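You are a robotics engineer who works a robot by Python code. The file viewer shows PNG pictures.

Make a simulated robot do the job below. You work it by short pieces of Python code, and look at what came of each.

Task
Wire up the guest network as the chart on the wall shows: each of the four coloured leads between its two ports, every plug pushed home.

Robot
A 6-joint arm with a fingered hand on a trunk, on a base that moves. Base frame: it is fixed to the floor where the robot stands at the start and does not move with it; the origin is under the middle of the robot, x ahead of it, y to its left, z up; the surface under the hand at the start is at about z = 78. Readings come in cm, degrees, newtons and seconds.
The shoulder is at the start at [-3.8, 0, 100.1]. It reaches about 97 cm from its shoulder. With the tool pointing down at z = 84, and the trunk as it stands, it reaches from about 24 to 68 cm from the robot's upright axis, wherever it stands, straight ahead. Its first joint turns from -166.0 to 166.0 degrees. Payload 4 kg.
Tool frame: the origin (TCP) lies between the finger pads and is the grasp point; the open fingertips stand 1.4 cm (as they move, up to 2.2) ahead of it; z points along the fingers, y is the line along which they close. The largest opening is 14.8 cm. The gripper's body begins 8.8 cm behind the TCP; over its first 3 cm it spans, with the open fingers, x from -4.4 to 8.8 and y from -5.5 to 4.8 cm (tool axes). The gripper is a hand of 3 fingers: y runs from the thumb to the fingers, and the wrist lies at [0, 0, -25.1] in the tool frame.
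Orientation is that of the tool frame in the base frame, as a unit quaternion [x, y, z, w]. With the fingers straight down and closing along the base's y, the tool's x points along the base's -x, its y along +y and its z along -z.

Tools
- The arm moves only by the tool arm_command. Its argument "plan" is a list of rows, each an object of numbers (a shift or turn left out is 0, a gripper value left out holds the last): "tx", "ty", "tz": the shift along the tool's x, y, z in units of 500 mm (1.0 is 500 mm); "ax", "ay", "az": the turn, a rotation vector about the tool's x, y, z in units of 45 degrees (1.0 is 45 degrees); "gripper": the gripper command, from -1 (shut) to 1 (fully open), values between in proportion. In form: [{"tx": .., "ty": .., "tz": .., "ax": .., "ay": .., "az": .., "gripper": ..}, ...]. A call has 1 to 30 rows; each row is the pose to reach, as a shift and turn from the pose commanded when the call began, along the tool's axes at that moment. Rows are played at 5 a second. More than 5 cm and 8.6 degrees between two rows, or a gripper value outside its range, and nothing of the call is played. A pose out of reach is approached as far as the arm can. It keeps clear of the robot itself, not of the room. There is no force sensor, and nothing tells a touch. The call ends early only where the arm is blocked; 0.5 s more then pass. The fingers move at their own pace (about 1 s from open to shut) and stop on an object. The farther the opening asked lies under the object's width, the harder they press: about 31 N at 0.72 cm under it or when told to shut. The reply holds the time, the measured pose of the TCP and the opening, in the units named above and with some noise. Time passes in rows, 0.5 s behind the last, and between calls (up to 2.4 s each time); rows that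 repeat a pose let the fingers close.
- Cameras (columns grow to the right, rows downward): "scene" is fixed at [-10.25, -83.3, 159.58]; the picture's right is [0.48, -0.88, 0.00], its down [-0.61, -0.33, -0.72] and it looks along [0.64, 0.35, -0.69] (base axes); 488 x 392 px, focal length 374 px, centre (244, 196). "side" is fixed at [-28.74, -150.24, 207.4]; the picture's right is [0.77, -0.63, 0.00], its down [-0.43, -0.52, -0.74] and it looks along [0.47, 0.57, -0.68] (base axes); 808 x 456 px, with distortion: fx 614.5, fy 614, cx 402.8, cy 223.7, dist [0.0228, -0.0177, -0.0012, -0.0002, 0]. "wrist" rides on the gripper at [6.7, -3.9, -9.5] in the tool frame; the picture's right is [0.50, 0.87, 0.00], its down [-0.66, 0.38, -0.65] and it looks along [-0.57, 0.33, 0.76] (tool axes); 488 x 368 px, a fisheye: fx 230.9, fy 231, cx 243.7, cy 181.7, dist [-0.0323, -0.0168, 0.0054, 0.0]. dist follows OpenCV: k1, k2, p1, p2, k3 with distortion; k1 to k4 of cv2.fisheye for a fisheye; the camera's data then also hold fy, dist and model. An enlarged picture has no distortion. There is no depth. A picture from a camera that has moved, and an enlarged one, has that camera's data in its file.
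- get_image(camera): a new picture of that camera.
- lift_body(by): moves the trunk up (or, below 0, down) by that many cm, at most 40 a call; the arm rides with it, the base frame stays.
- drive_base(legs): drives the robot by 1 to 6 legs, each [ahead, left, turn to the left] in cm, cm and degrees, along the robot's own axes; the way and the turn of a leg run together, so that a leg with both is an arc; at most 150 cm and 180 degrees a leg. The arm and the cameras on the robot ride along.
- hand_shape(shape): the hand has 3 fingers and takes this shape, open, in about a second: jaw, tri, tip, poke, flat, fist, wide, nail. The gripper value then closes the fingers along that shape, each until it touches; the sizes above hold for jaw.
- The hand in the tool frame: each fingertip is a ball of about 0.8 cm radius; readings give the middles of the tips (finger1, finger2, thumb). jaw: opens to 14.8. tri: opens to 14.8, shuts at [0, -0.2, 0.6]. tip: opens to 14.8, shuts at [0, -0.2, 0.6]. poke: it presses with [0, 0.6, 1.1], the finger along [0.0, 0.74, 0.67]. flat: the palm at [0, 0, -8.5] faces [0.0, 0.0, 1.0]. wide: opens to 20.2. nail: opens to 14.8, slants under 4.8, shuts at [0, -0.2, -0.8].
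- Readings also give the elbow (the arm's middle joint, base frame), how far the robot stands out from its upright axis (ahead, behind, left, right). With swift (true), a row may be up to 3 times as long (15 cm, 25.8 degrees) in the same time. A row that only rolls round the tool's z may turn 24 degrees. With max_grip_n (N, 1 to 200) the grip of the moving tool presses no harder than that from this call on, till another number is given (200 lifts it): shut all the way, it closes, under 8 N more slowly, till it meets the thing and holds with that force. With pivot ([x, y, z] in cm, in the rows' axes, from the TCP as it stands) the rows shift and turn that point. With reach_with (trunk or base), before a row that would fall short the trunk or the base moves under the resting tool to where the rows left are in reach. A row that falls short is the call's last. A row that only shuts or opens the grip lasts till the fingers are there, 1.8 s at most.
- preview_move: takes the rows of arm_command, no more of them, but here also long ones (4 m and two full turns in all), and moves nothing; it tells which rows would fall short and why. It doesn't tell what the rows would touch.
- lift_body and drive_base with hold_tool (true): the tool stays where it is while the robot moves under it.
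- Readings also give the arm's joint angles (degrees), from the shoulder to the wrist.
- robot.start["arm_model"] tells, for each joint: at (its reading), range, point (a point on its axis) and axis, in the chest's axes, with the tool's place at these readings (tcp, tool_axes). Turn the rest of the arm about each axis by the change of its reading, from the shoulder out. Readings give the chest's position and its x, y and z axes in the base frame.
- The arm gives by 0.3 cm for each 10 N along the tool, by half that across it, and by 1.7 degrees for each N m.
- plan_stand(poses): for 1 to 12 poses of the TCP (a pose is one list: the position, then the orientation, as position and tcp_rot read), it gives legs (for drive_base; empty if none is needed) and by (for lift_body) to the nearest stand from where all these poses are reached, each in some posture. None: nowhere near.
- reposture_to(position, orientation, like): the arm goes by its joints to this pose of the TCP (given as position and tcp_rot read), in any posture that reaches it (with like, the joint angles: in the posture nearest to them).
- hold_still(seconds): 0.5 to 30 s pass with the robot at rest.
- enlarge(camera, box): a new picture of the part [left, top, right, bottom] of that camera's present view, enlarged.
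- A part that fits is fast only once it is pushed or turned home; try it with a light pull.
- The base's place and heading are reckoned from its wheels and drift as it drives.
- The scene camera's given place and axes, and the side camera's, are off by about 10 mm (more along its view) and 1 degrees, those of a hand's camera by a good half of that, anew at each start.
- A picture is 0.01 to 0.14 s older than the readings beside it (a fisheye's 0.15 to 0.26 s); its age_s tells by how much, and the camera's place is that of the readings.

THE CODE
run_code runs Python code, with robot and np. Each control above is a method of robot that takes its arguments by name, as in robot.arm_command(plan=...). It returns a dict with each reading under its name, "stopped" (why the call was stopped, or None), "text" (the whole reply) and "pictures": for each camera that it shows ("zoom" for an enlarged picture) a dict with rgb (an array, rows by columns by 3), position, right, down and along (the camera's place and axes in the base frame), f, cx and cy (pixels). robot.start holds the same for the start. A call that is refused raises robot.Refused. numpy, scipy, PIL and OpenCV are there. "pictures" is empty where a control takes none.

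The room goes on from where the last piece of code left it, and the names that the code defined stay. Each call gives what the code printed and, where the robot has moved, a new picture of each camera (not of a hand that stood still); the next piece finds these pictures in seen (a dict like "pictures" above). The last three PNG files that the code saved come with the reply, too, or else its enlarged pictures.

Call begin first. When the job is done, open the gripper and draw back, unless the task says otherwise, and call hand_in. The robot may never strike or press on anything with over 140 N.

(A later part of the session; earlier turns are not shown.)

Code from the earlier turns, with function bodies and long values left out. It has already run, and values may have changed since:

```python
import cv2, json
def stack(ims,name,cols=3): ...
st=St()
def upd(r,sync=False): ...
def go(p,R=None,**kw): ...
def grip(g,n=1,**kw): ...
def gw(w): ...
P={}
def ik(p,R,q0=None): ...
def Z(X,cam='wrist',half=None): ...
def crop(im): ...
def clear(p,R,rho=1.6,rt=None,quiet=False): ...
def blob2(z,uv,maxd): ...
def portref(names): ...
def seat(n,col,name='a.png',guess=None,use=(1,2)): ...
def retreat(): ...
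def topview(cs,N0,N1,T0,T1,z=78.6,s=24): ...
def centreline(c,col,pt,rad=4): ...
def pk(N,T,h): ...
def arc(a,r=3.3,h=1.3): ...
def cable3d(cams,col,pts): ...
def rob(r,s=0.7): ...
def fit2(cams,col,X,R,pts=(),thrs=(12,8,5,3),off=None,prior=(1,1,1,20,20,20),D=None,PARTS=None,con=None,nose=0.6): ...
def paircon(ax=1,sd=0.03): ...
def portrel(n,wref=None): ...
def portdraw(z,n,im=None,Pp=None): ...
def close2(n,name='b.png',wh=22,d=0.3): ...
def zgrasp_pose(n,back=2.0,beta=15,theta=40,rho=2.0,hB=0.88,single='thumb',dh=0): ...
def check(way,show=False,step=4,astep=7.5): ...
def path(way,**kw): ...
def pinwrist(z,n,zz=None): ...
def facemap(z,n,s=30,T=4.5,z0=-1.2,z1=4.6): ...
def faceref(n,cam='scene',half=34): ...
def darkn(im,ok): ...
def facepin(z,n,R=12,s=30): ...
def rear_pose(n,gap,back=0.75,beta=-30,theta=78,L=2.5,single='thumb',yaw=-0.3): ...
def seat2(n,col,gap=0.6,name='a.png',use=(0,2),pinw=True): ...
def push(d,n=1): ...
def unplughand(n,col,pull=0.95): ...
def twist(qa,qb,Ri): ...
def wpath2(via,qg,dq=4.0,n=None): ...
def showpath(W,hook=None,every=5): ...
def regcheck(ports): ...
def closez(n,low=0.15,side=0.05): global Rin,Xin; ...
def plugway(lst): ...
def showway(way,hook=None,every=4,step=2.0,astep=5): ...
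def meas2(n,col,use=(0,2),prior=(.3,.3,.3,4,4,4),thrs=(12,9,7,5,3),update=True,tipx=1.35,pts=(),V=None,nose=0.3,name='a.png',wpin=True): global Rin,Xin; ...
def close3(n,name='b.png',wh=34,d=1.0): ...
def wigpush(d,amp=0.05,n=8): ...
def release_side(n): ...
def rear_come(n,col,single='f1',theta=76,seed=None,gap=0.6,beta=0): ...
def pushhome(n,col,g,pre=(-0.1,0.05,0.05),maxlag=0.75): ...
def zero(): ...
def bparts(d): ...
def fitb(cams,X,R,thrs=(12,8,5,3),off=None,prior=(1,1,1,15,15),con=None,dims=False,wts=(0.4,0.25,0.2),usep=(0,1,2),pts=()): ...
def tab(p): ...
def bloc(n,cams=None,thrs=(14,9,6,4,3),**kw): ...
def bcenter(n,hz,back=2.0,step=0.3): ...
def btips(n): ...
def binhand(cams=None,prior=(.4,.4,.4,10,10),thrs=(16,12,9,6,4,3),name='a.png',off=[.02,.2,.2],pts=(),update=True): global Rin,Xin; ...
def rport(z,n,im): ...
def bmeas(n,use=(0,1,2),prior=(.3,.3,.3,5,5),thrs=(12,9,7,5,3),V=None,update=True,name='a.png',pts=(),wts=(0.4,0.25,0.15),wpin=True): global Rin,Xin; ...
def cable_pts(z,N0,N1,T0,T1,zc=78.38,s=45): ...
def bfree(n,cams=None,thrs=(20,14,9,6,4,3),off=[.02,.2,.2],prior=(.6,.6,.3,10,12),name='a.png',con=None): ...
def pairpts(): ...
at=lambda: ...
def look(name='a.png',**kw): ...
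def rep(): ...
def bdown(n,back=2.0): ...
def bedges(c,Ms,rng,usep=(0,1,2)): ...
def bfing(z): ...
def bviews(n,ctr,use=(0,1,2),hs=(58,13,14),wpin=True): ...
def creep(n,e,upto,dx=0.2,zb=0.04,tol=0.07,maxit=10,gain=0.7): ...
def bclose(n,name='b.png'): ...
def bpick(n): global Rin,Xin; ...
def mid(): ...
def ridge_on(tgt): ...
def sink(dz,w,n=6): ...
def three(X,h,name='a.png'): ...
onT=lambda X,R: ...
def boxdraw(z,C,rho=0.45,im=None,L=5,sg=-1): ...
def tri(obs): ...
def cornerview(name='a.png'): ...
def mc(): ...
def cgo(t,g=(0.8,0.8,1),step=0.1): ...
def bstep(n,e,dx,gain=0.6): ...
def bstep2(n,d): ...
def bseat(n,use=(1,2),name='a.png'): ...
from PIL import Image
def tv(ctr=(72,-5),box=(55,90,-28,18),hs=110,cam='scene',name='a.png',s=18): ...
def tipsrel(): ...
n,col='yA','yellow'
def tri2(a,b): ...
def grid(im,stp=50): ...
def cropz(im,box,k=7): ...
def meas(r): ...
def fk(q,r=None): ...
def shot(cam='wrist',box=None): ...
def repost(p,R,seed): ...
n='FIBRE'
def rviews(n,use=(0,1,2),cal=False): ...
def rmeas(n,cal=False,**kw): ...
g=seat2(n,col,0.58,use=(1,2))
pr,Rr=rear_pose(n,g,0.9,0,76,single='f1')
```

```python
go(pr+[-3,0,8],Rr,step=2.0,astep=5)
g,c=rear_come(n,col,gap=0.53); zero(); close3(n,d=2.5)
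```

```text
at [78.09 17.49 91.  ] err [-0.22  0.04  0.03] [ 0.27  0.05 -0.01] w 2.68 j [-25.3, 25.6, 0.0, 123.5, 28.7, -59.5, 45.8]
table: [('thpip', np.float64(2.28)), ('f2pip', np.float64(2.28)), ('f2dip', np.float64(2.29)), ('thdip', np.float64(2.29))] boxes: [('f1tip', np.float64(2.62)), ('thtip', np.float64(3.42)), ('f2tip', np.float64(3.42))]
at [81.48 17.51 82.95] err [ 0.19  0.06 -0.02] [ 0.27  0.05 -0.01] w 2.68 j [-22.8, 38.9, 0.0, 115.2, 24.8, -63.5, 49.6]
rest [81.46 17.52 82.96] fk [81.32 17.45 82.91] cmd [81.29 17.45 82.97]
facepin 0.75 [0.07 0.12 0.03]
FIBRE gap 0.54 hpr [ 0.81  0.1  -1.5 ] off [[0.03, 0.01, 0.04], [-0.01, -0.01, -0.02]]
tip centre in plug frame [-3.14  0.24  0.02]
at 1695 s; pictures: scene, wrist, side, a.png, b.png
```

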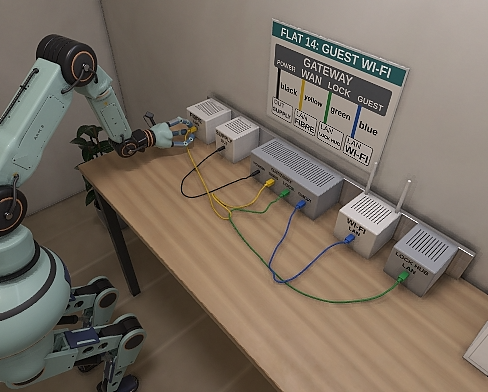

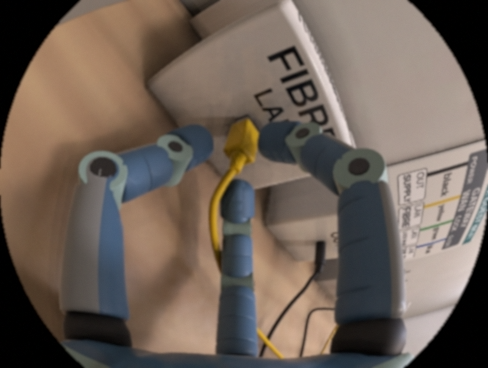

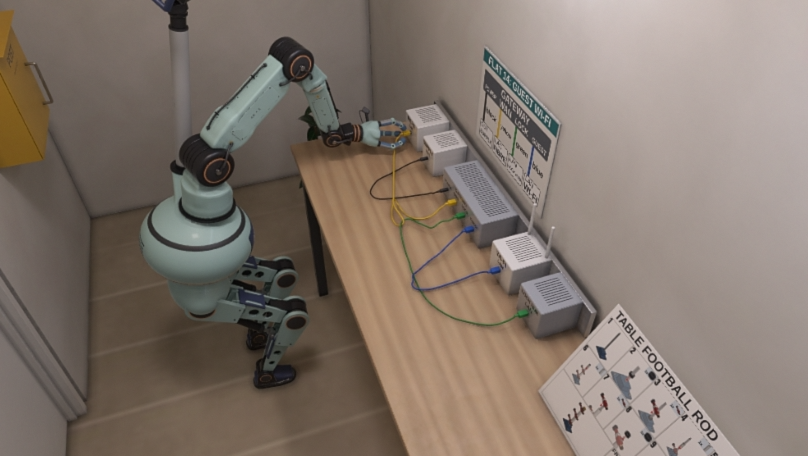

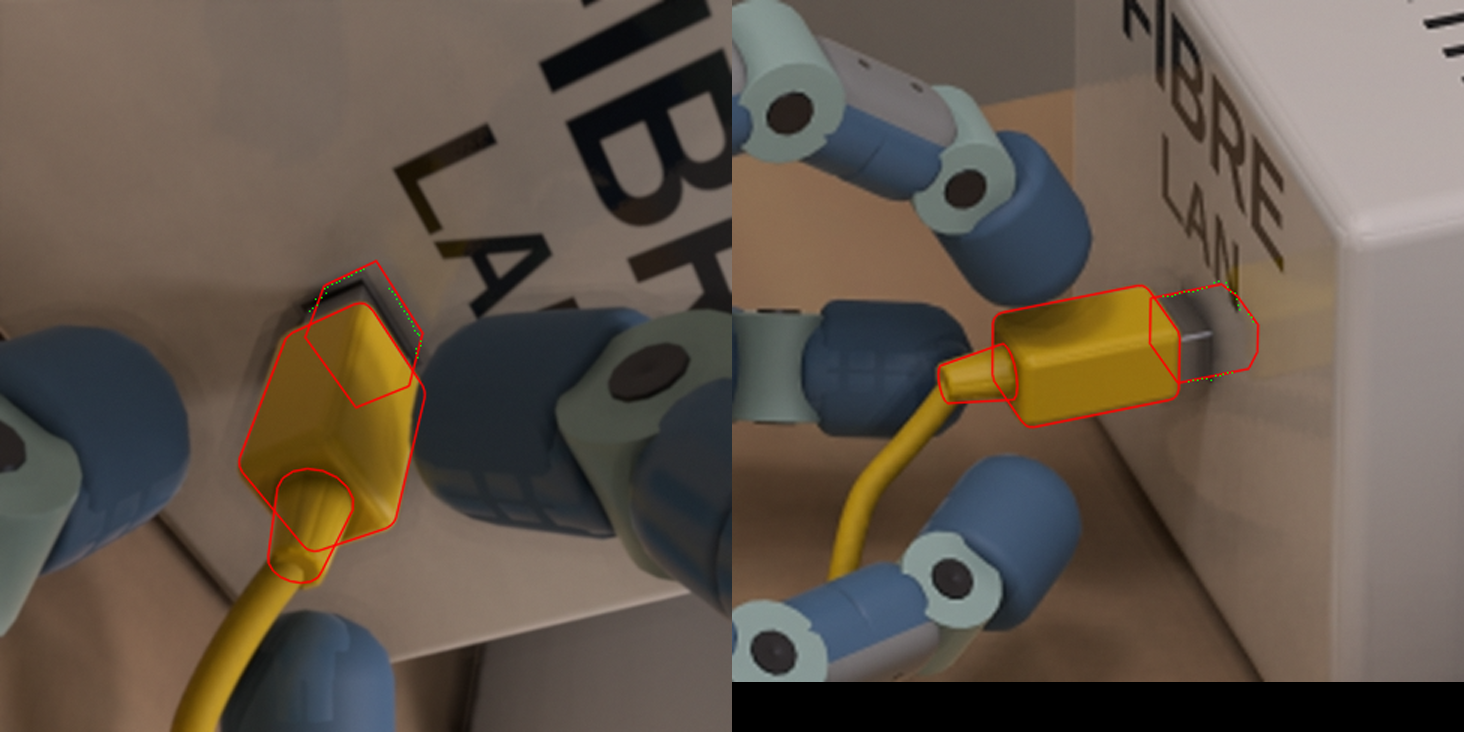

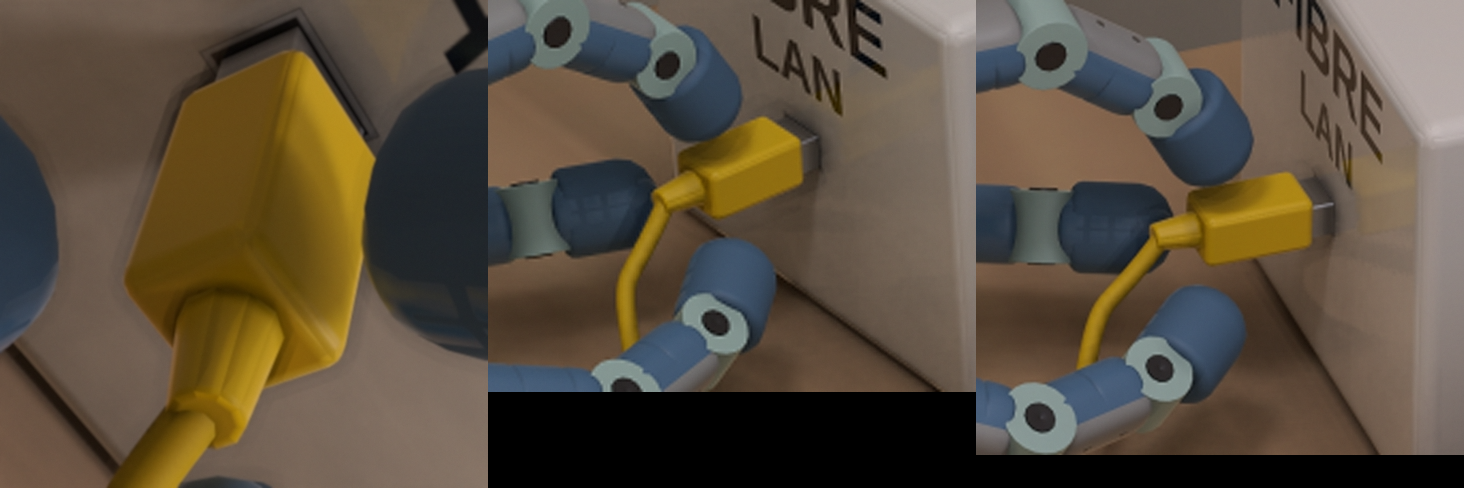

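```python
g=pushhome(n,col,g,pre=(-0.2,-0.17,-0.05)); close3(n,d=1.5); print(g,st.cp-st.p)
```

```text
grip 1.17 [[0.78, 0.48, 0.29], [-0.77, 0.43, 0.35], [0.01, -1.29, 0.54]] None
grip 1.11 [[0.78, 0.48, 0.29], [-0.68, 0.31, 0.39], [-0.01, -1.2, 0.52]] None
lag [ 0.41  0.   -0.24] tips [[0.78, 0.48, 0.29], [-0.68, 0.31, 0.39], [0.06, -1.14, 0.54]] 0.99
lag [ 0.47  0.07 -0.14] tips [[0.68, 0.5, 0.43], [-0.68, 0.31, 0.39], [0.06, -1.14, 0.54]] 0.98
facepin 0.82 [0.11 0.2  0.04]
FIBRE gap 0.47 hpr [ 0.85  0.21 -0.37] off [[0.03, 0.02, 0.05], [-0.01, -0.01, -0.02]]
lag [ 0.6  -0.02 -0.32] tips [[0.68, 0.5, 0.43], [-0.68, 0.31, 0.39], [0.06, -1.14, 0.54]] 0.98
facepin 0.81 [0.07 0.02 0.13]
FIBRE gap 0.20 hpr [ 1.8  -0.18 -0.45] off [[0.04, 0.02, 0.06], [-0.02, -0.01, -0.02]]
lag [ 0.66 -0.   -0.16] tips [[0.68, 0.5, 0.43], [-0.68, 0.31, 0.39], [0.06, -1.14, 0.54]] 0.99
facepin 0.78 [0.05 0.05 0.05]
FIBRE gap -0.01 hpr [ 1.08 -0.64 -0.36] off [[0.03, -0.0, 0.06], [-0.01, -0.0, -0.01]]
-0.009186164145575711 [ 0.66 -0.   -0.16]
at 1702 s; pictures: scene, wrist, side, a.png, b.png
```

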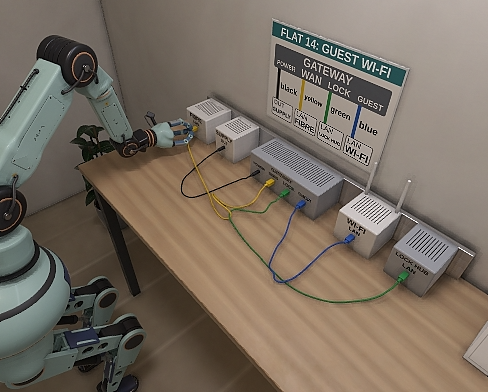

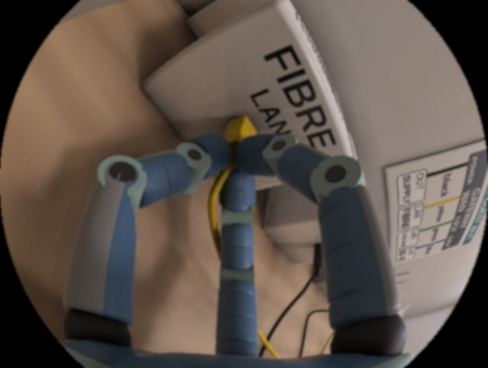

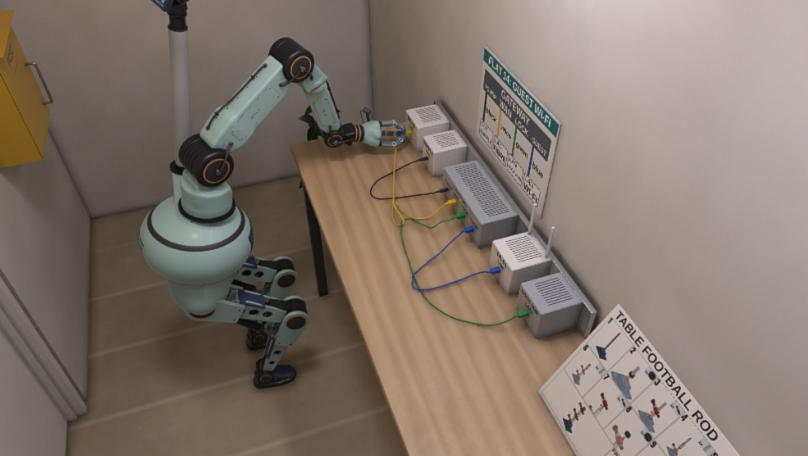

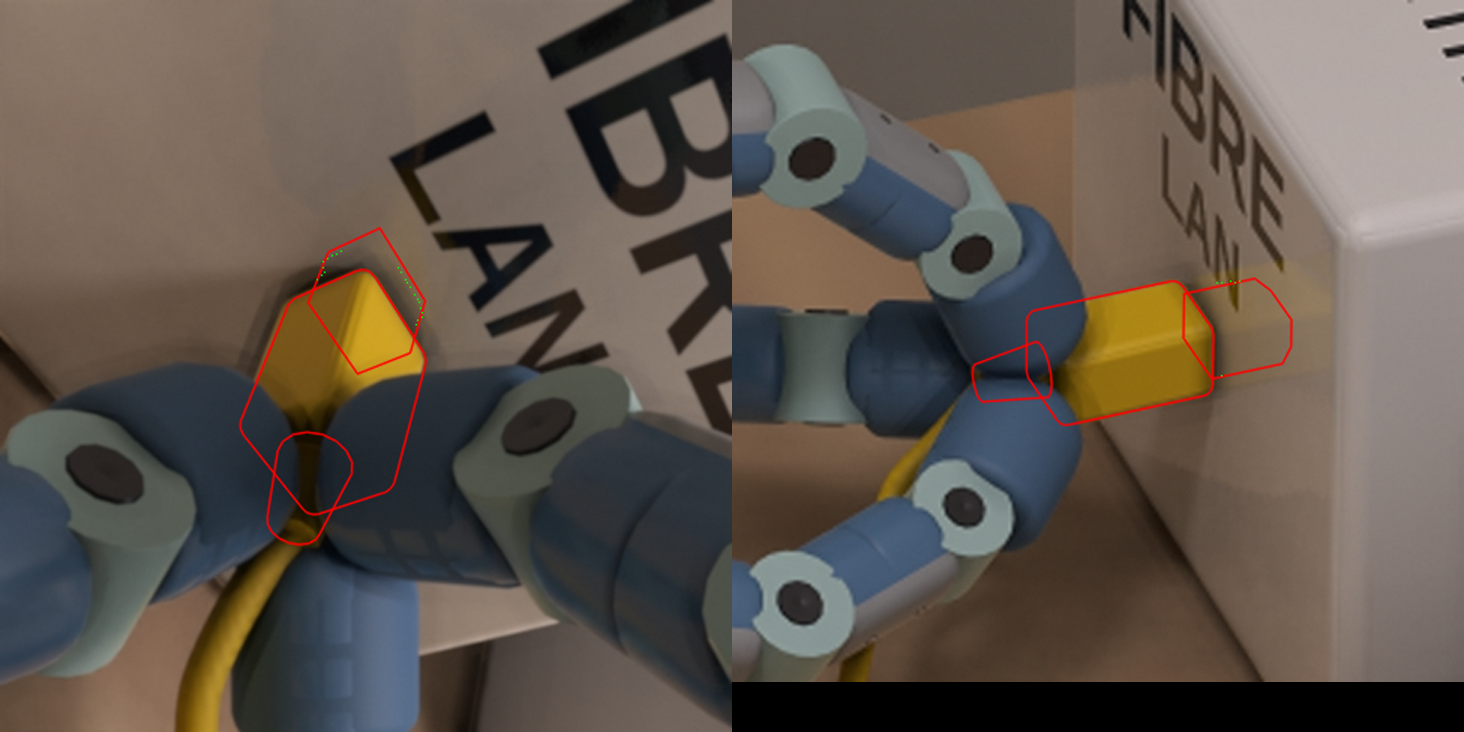

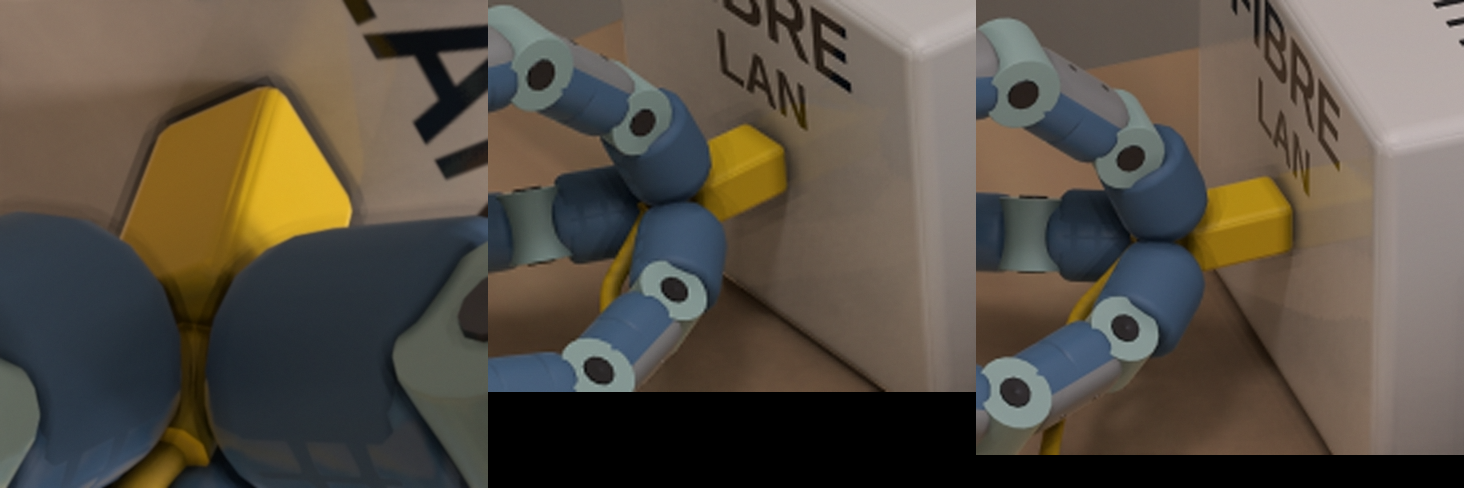

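```python
push(0.15,1); g=seat2(n,col,0.0,name='b.png')
unplughand(n,col,pull=(st.cp-st.p)[0]+0.15)
go(st.cp+[-4,0,6],step=2)
g=seat2(n,col,0.0,use=(1,2))
```

```text
lag [ 0.8   0.01 -0.17] tips [[0.68, 0.5, 0.43], [-0.68, 0.31, 0.39], [0.06, -1.14, 0.54]] 0.99
facepin 0.78 [0.07 0.08 0.06]
FIBRE gap -0.01 hpr [ 0.9  -0.57 -0.42] off [[0.03, -0.0, 0.06], [-0.01, -0.0, -0.01]]
lag at pull [-0.06  0.06 -0.17]
grip 2.84 [[1.81, 1.12, 0.65], [-1.88, 1.06, 0.56], [-0.01, -2.15, 0.55]] None
at [76.34 17.43 91.9 ] err [-0.25  0.11  0.02] [0.01 0.04 0.15] w 2.84 j [-26.3, 23.1, 0.0, 126.7, 29.8, -60.3, 45.7]
at [72.5  17.22 97.71] err [-0.09 -0.1  -0.17] [0.01 0.04 0.15] w 2.84 j [-29.7, 11.3, 0.0, 133.1, 35.3, -56.8, 40.5]
FIBRE gap -0.02 hpr [ 0.64 -2.24 -1.36] off [[-0.01, -0.0, -0.01], [0.01, 0.0, 0.01]]
at 1710 s; pictures: scene, wrist, side, b.png, a.png
```

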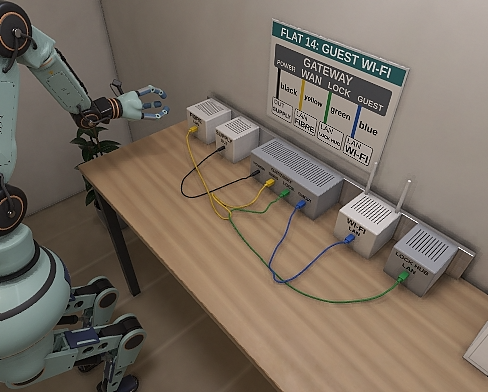

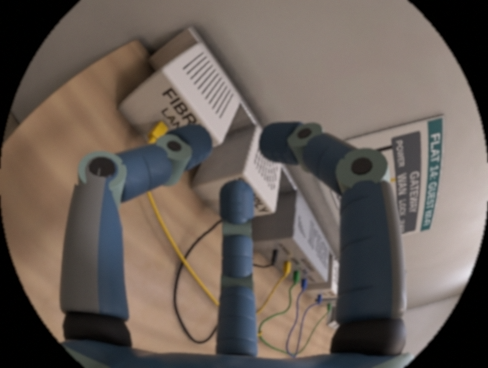

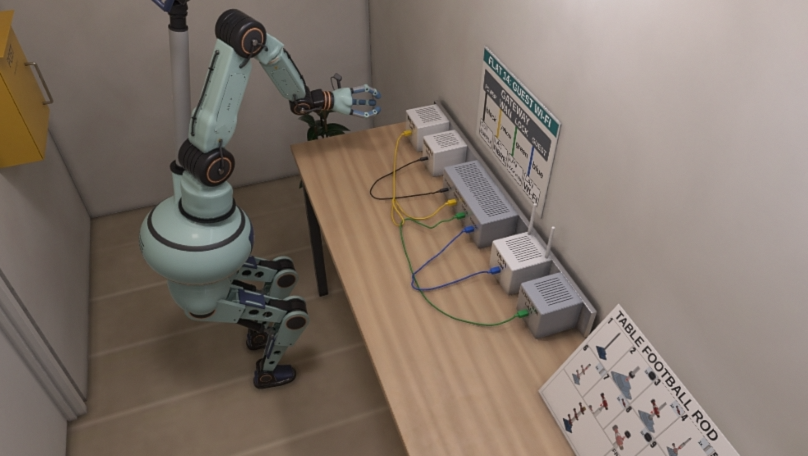

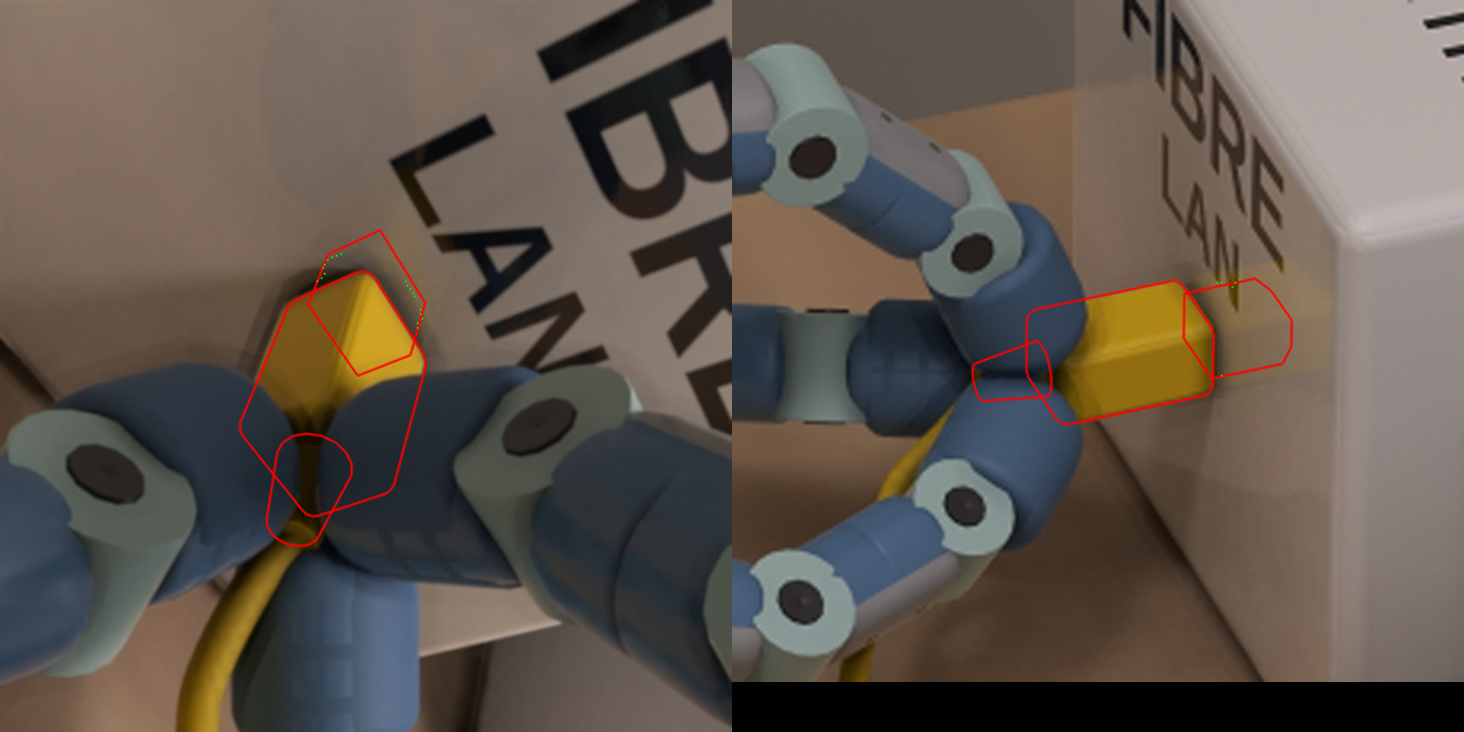

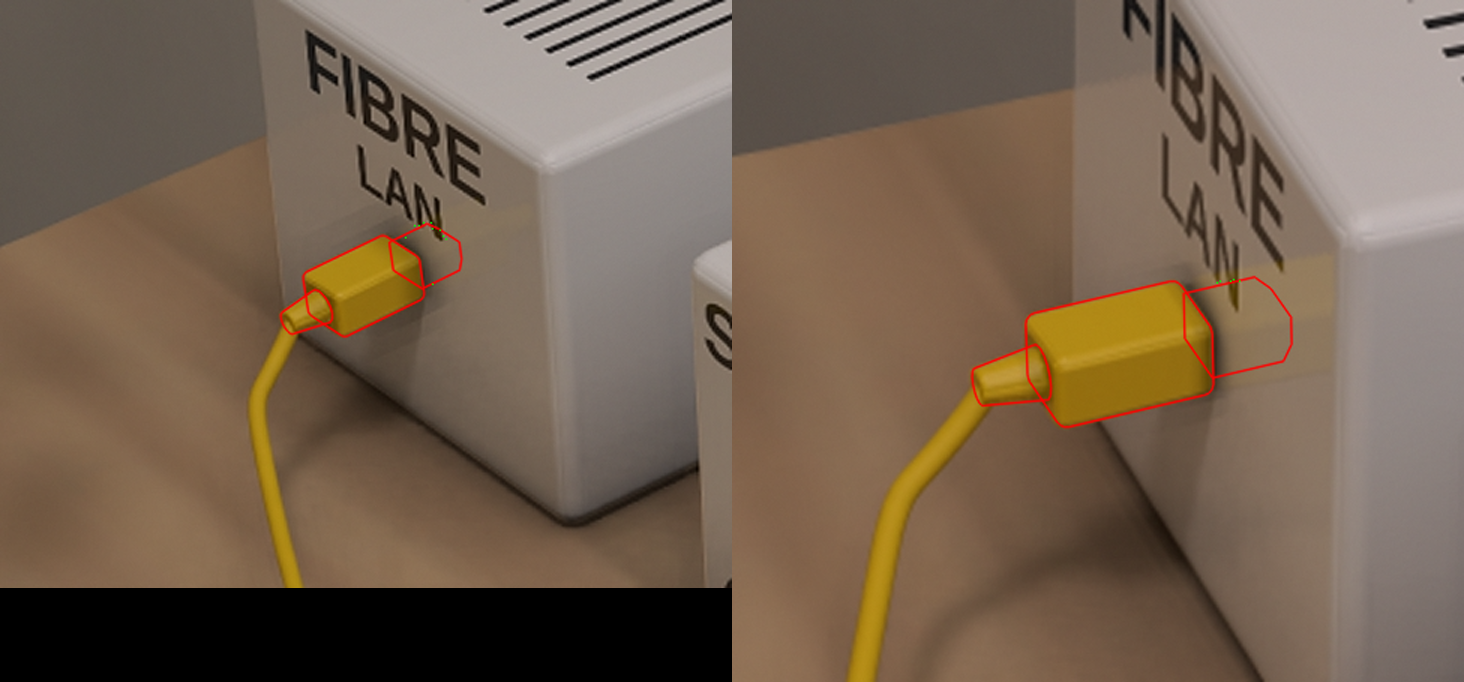

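```python
go(st.cp+[-3,0,13],step=2.5)
grip(1.0,6,max_grip_n=200); upd(robot.hold_still(seconds=5))
for nn,cc in (('FIBRE','yellow'),('WAN','yellow'),('LOCK','green'),('HUB','green'),('WIFI','blue')):
    seat2(nn,cc,0.0,use=(1,2),name=None)
for nn in ('SUPPLY','POWER'): bseat(nn,name='c.png')
ims=[]
for nn in ('FIBRE','SUPPLY','POWER','WAN','LOCK','GUEST','WIFI','HUB'):
    z=Z(P[nn]+[-1.0,0,0.8],'side',22); ims.append(cv2.resize(crop(z['rgb']),(366,341)))
Image.fromarray(np.vstack([np.hstack(ims[:4]),np.hstack(ims[4:])])).save('a.png')
ch=robot.enlarge(camera='scene',box=[255,10,425,175])['pictures']['zoom']['rgb']
gwz=Z(P['LOCK']+[0,3,1],'scene',50)['rgb']
stack([ch,gwz],'b.png')
tv(ctr=(66,-28),box=(50,90,-80,28),hs=260,s=13,cam='side',name='c.png')
```

```text
at [ 69.28  17.27 110.77] err [-0.32 -0.05 -0.11] [0.08 0.04 0.06] w 2.84 j [-35.3, -8.4, 0.0, 130.9, 54.6, -44.0, 16.7]
grip 14.77 [[7.08, 4.11, 0.57], [-7.09, 4.09, 0.61], [-0.09, -8.13, 0.68]] None
FIBRE gap -0.02 hpr [ 0.67 -2.22 -1.39] off [[-0.01, -0.0, -0.01], [0.01, 0.0, 0.01]]
WAN gap -0.02 hpr [-0.89 -0.5  -2.66] off [[-0.01, 0.0, -0.01], [0.01, -0.0, 0.0]]
LOCK gap -0.03 hpr [ 0.39 -0.45 -1.88] off [[-0.01, 0.01, -0.0], [0.01, -0.01, -0.0]]
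HUB gap -0.00 hpr [-0.99  0.35  2.02] off [[-0.0, 0.0, -0.0], [0.0, -0.01, -0.0]]
WIFI gap -0.01 hpr [ 0.03  1.3  -0.36] off [[-0.01, 0.01, -0.01], [0.01, -0.01, -0.0]]
SUPPLY body front - face [ 0.   -0.02  0.02] hpr [-0.21 -2.26  0.  ] sd [0.05 0.07 0.06 1.71 1.97]
POWER body front - face [-0.06 -0.02  0.01] hpr [-0.88 -1.25  0.01] sd [0.05 0.06 0.06 1.69 1.64]
at 1719 s; pictures: scene, wrist, side, a.png, b.png, c.png
```

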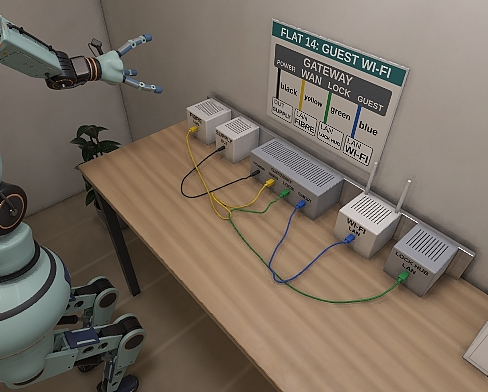

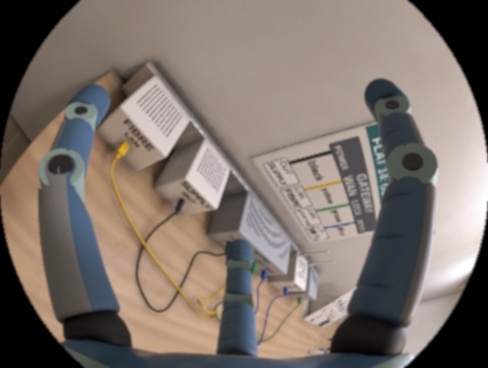

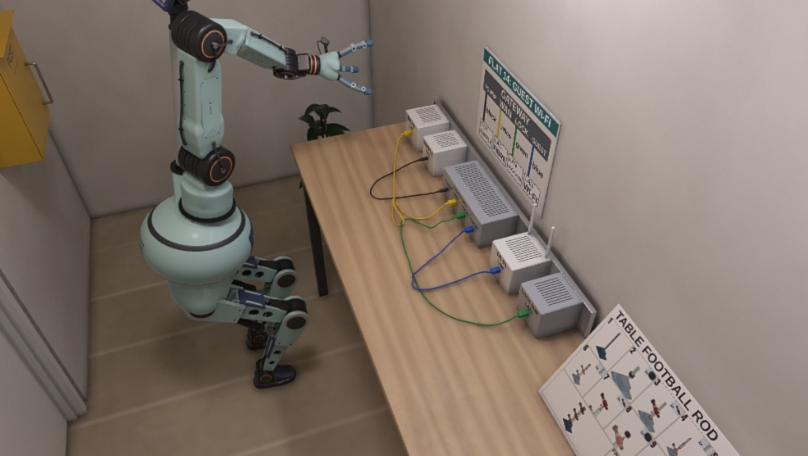

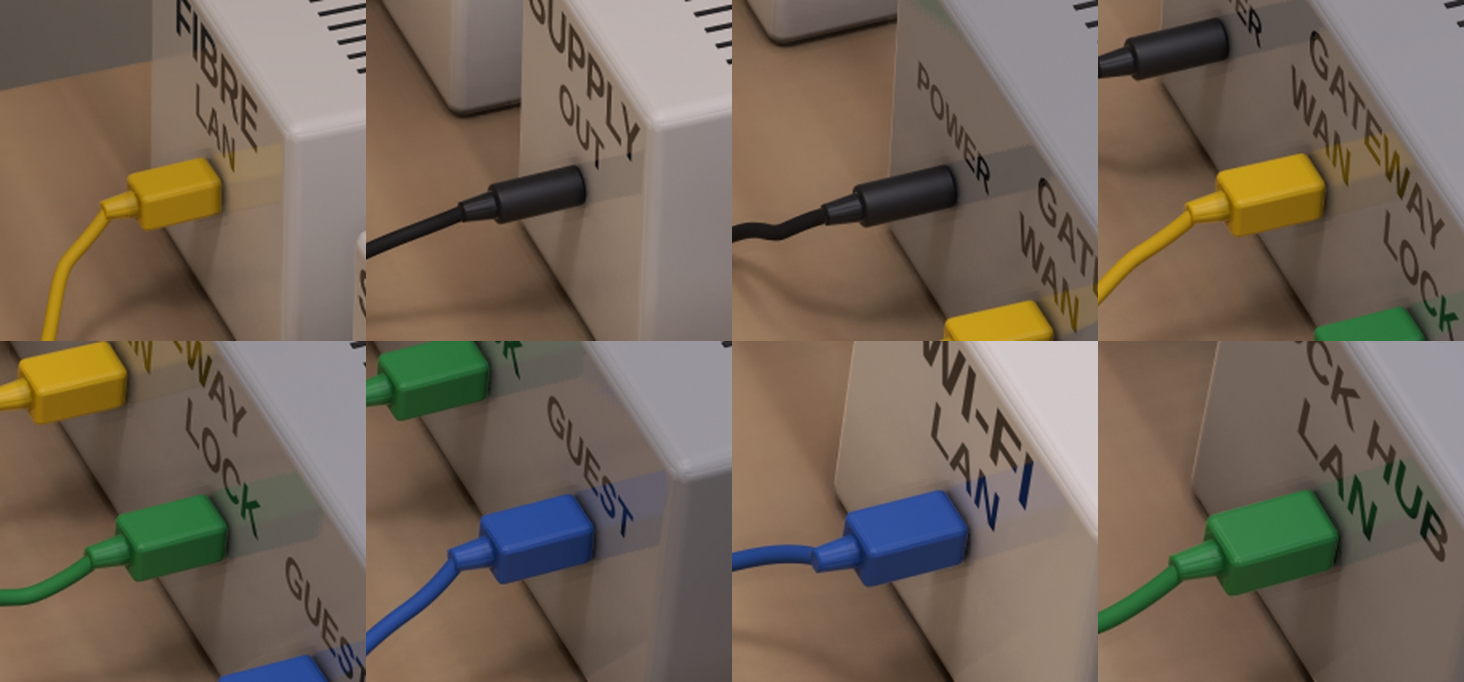

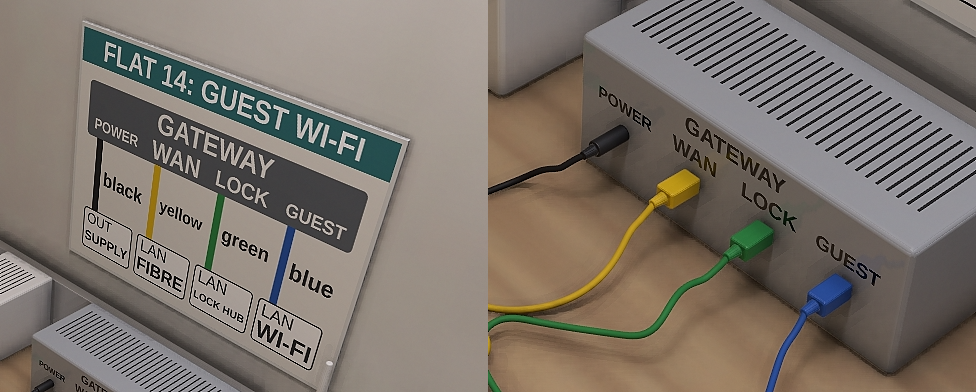

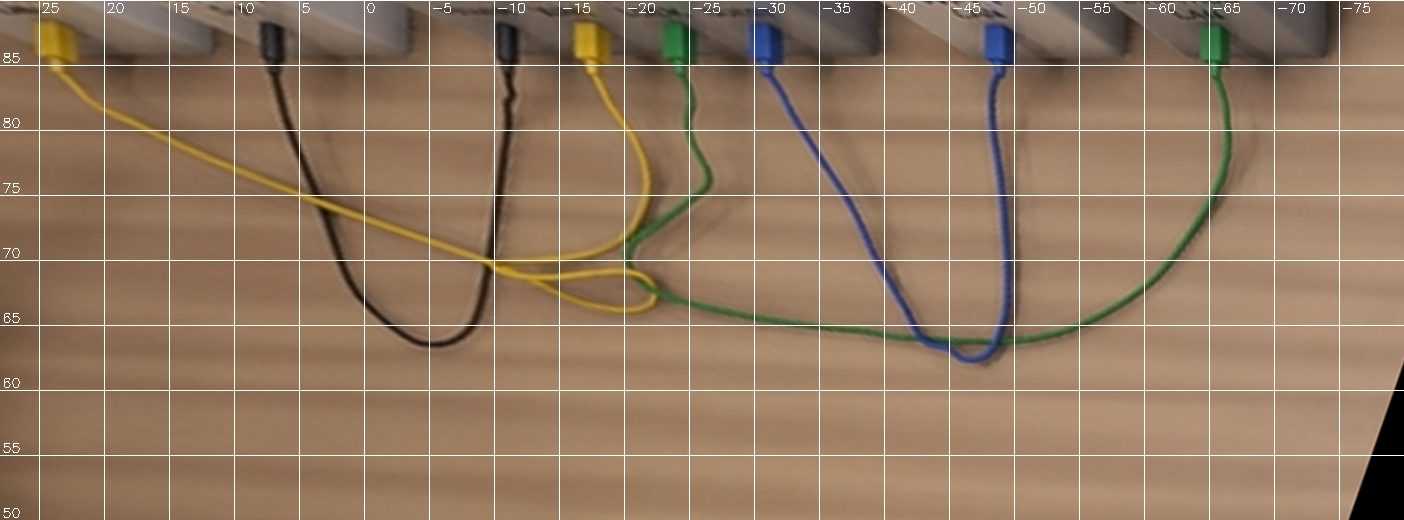

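Request:
hand_in()

```text
Handed in.
```

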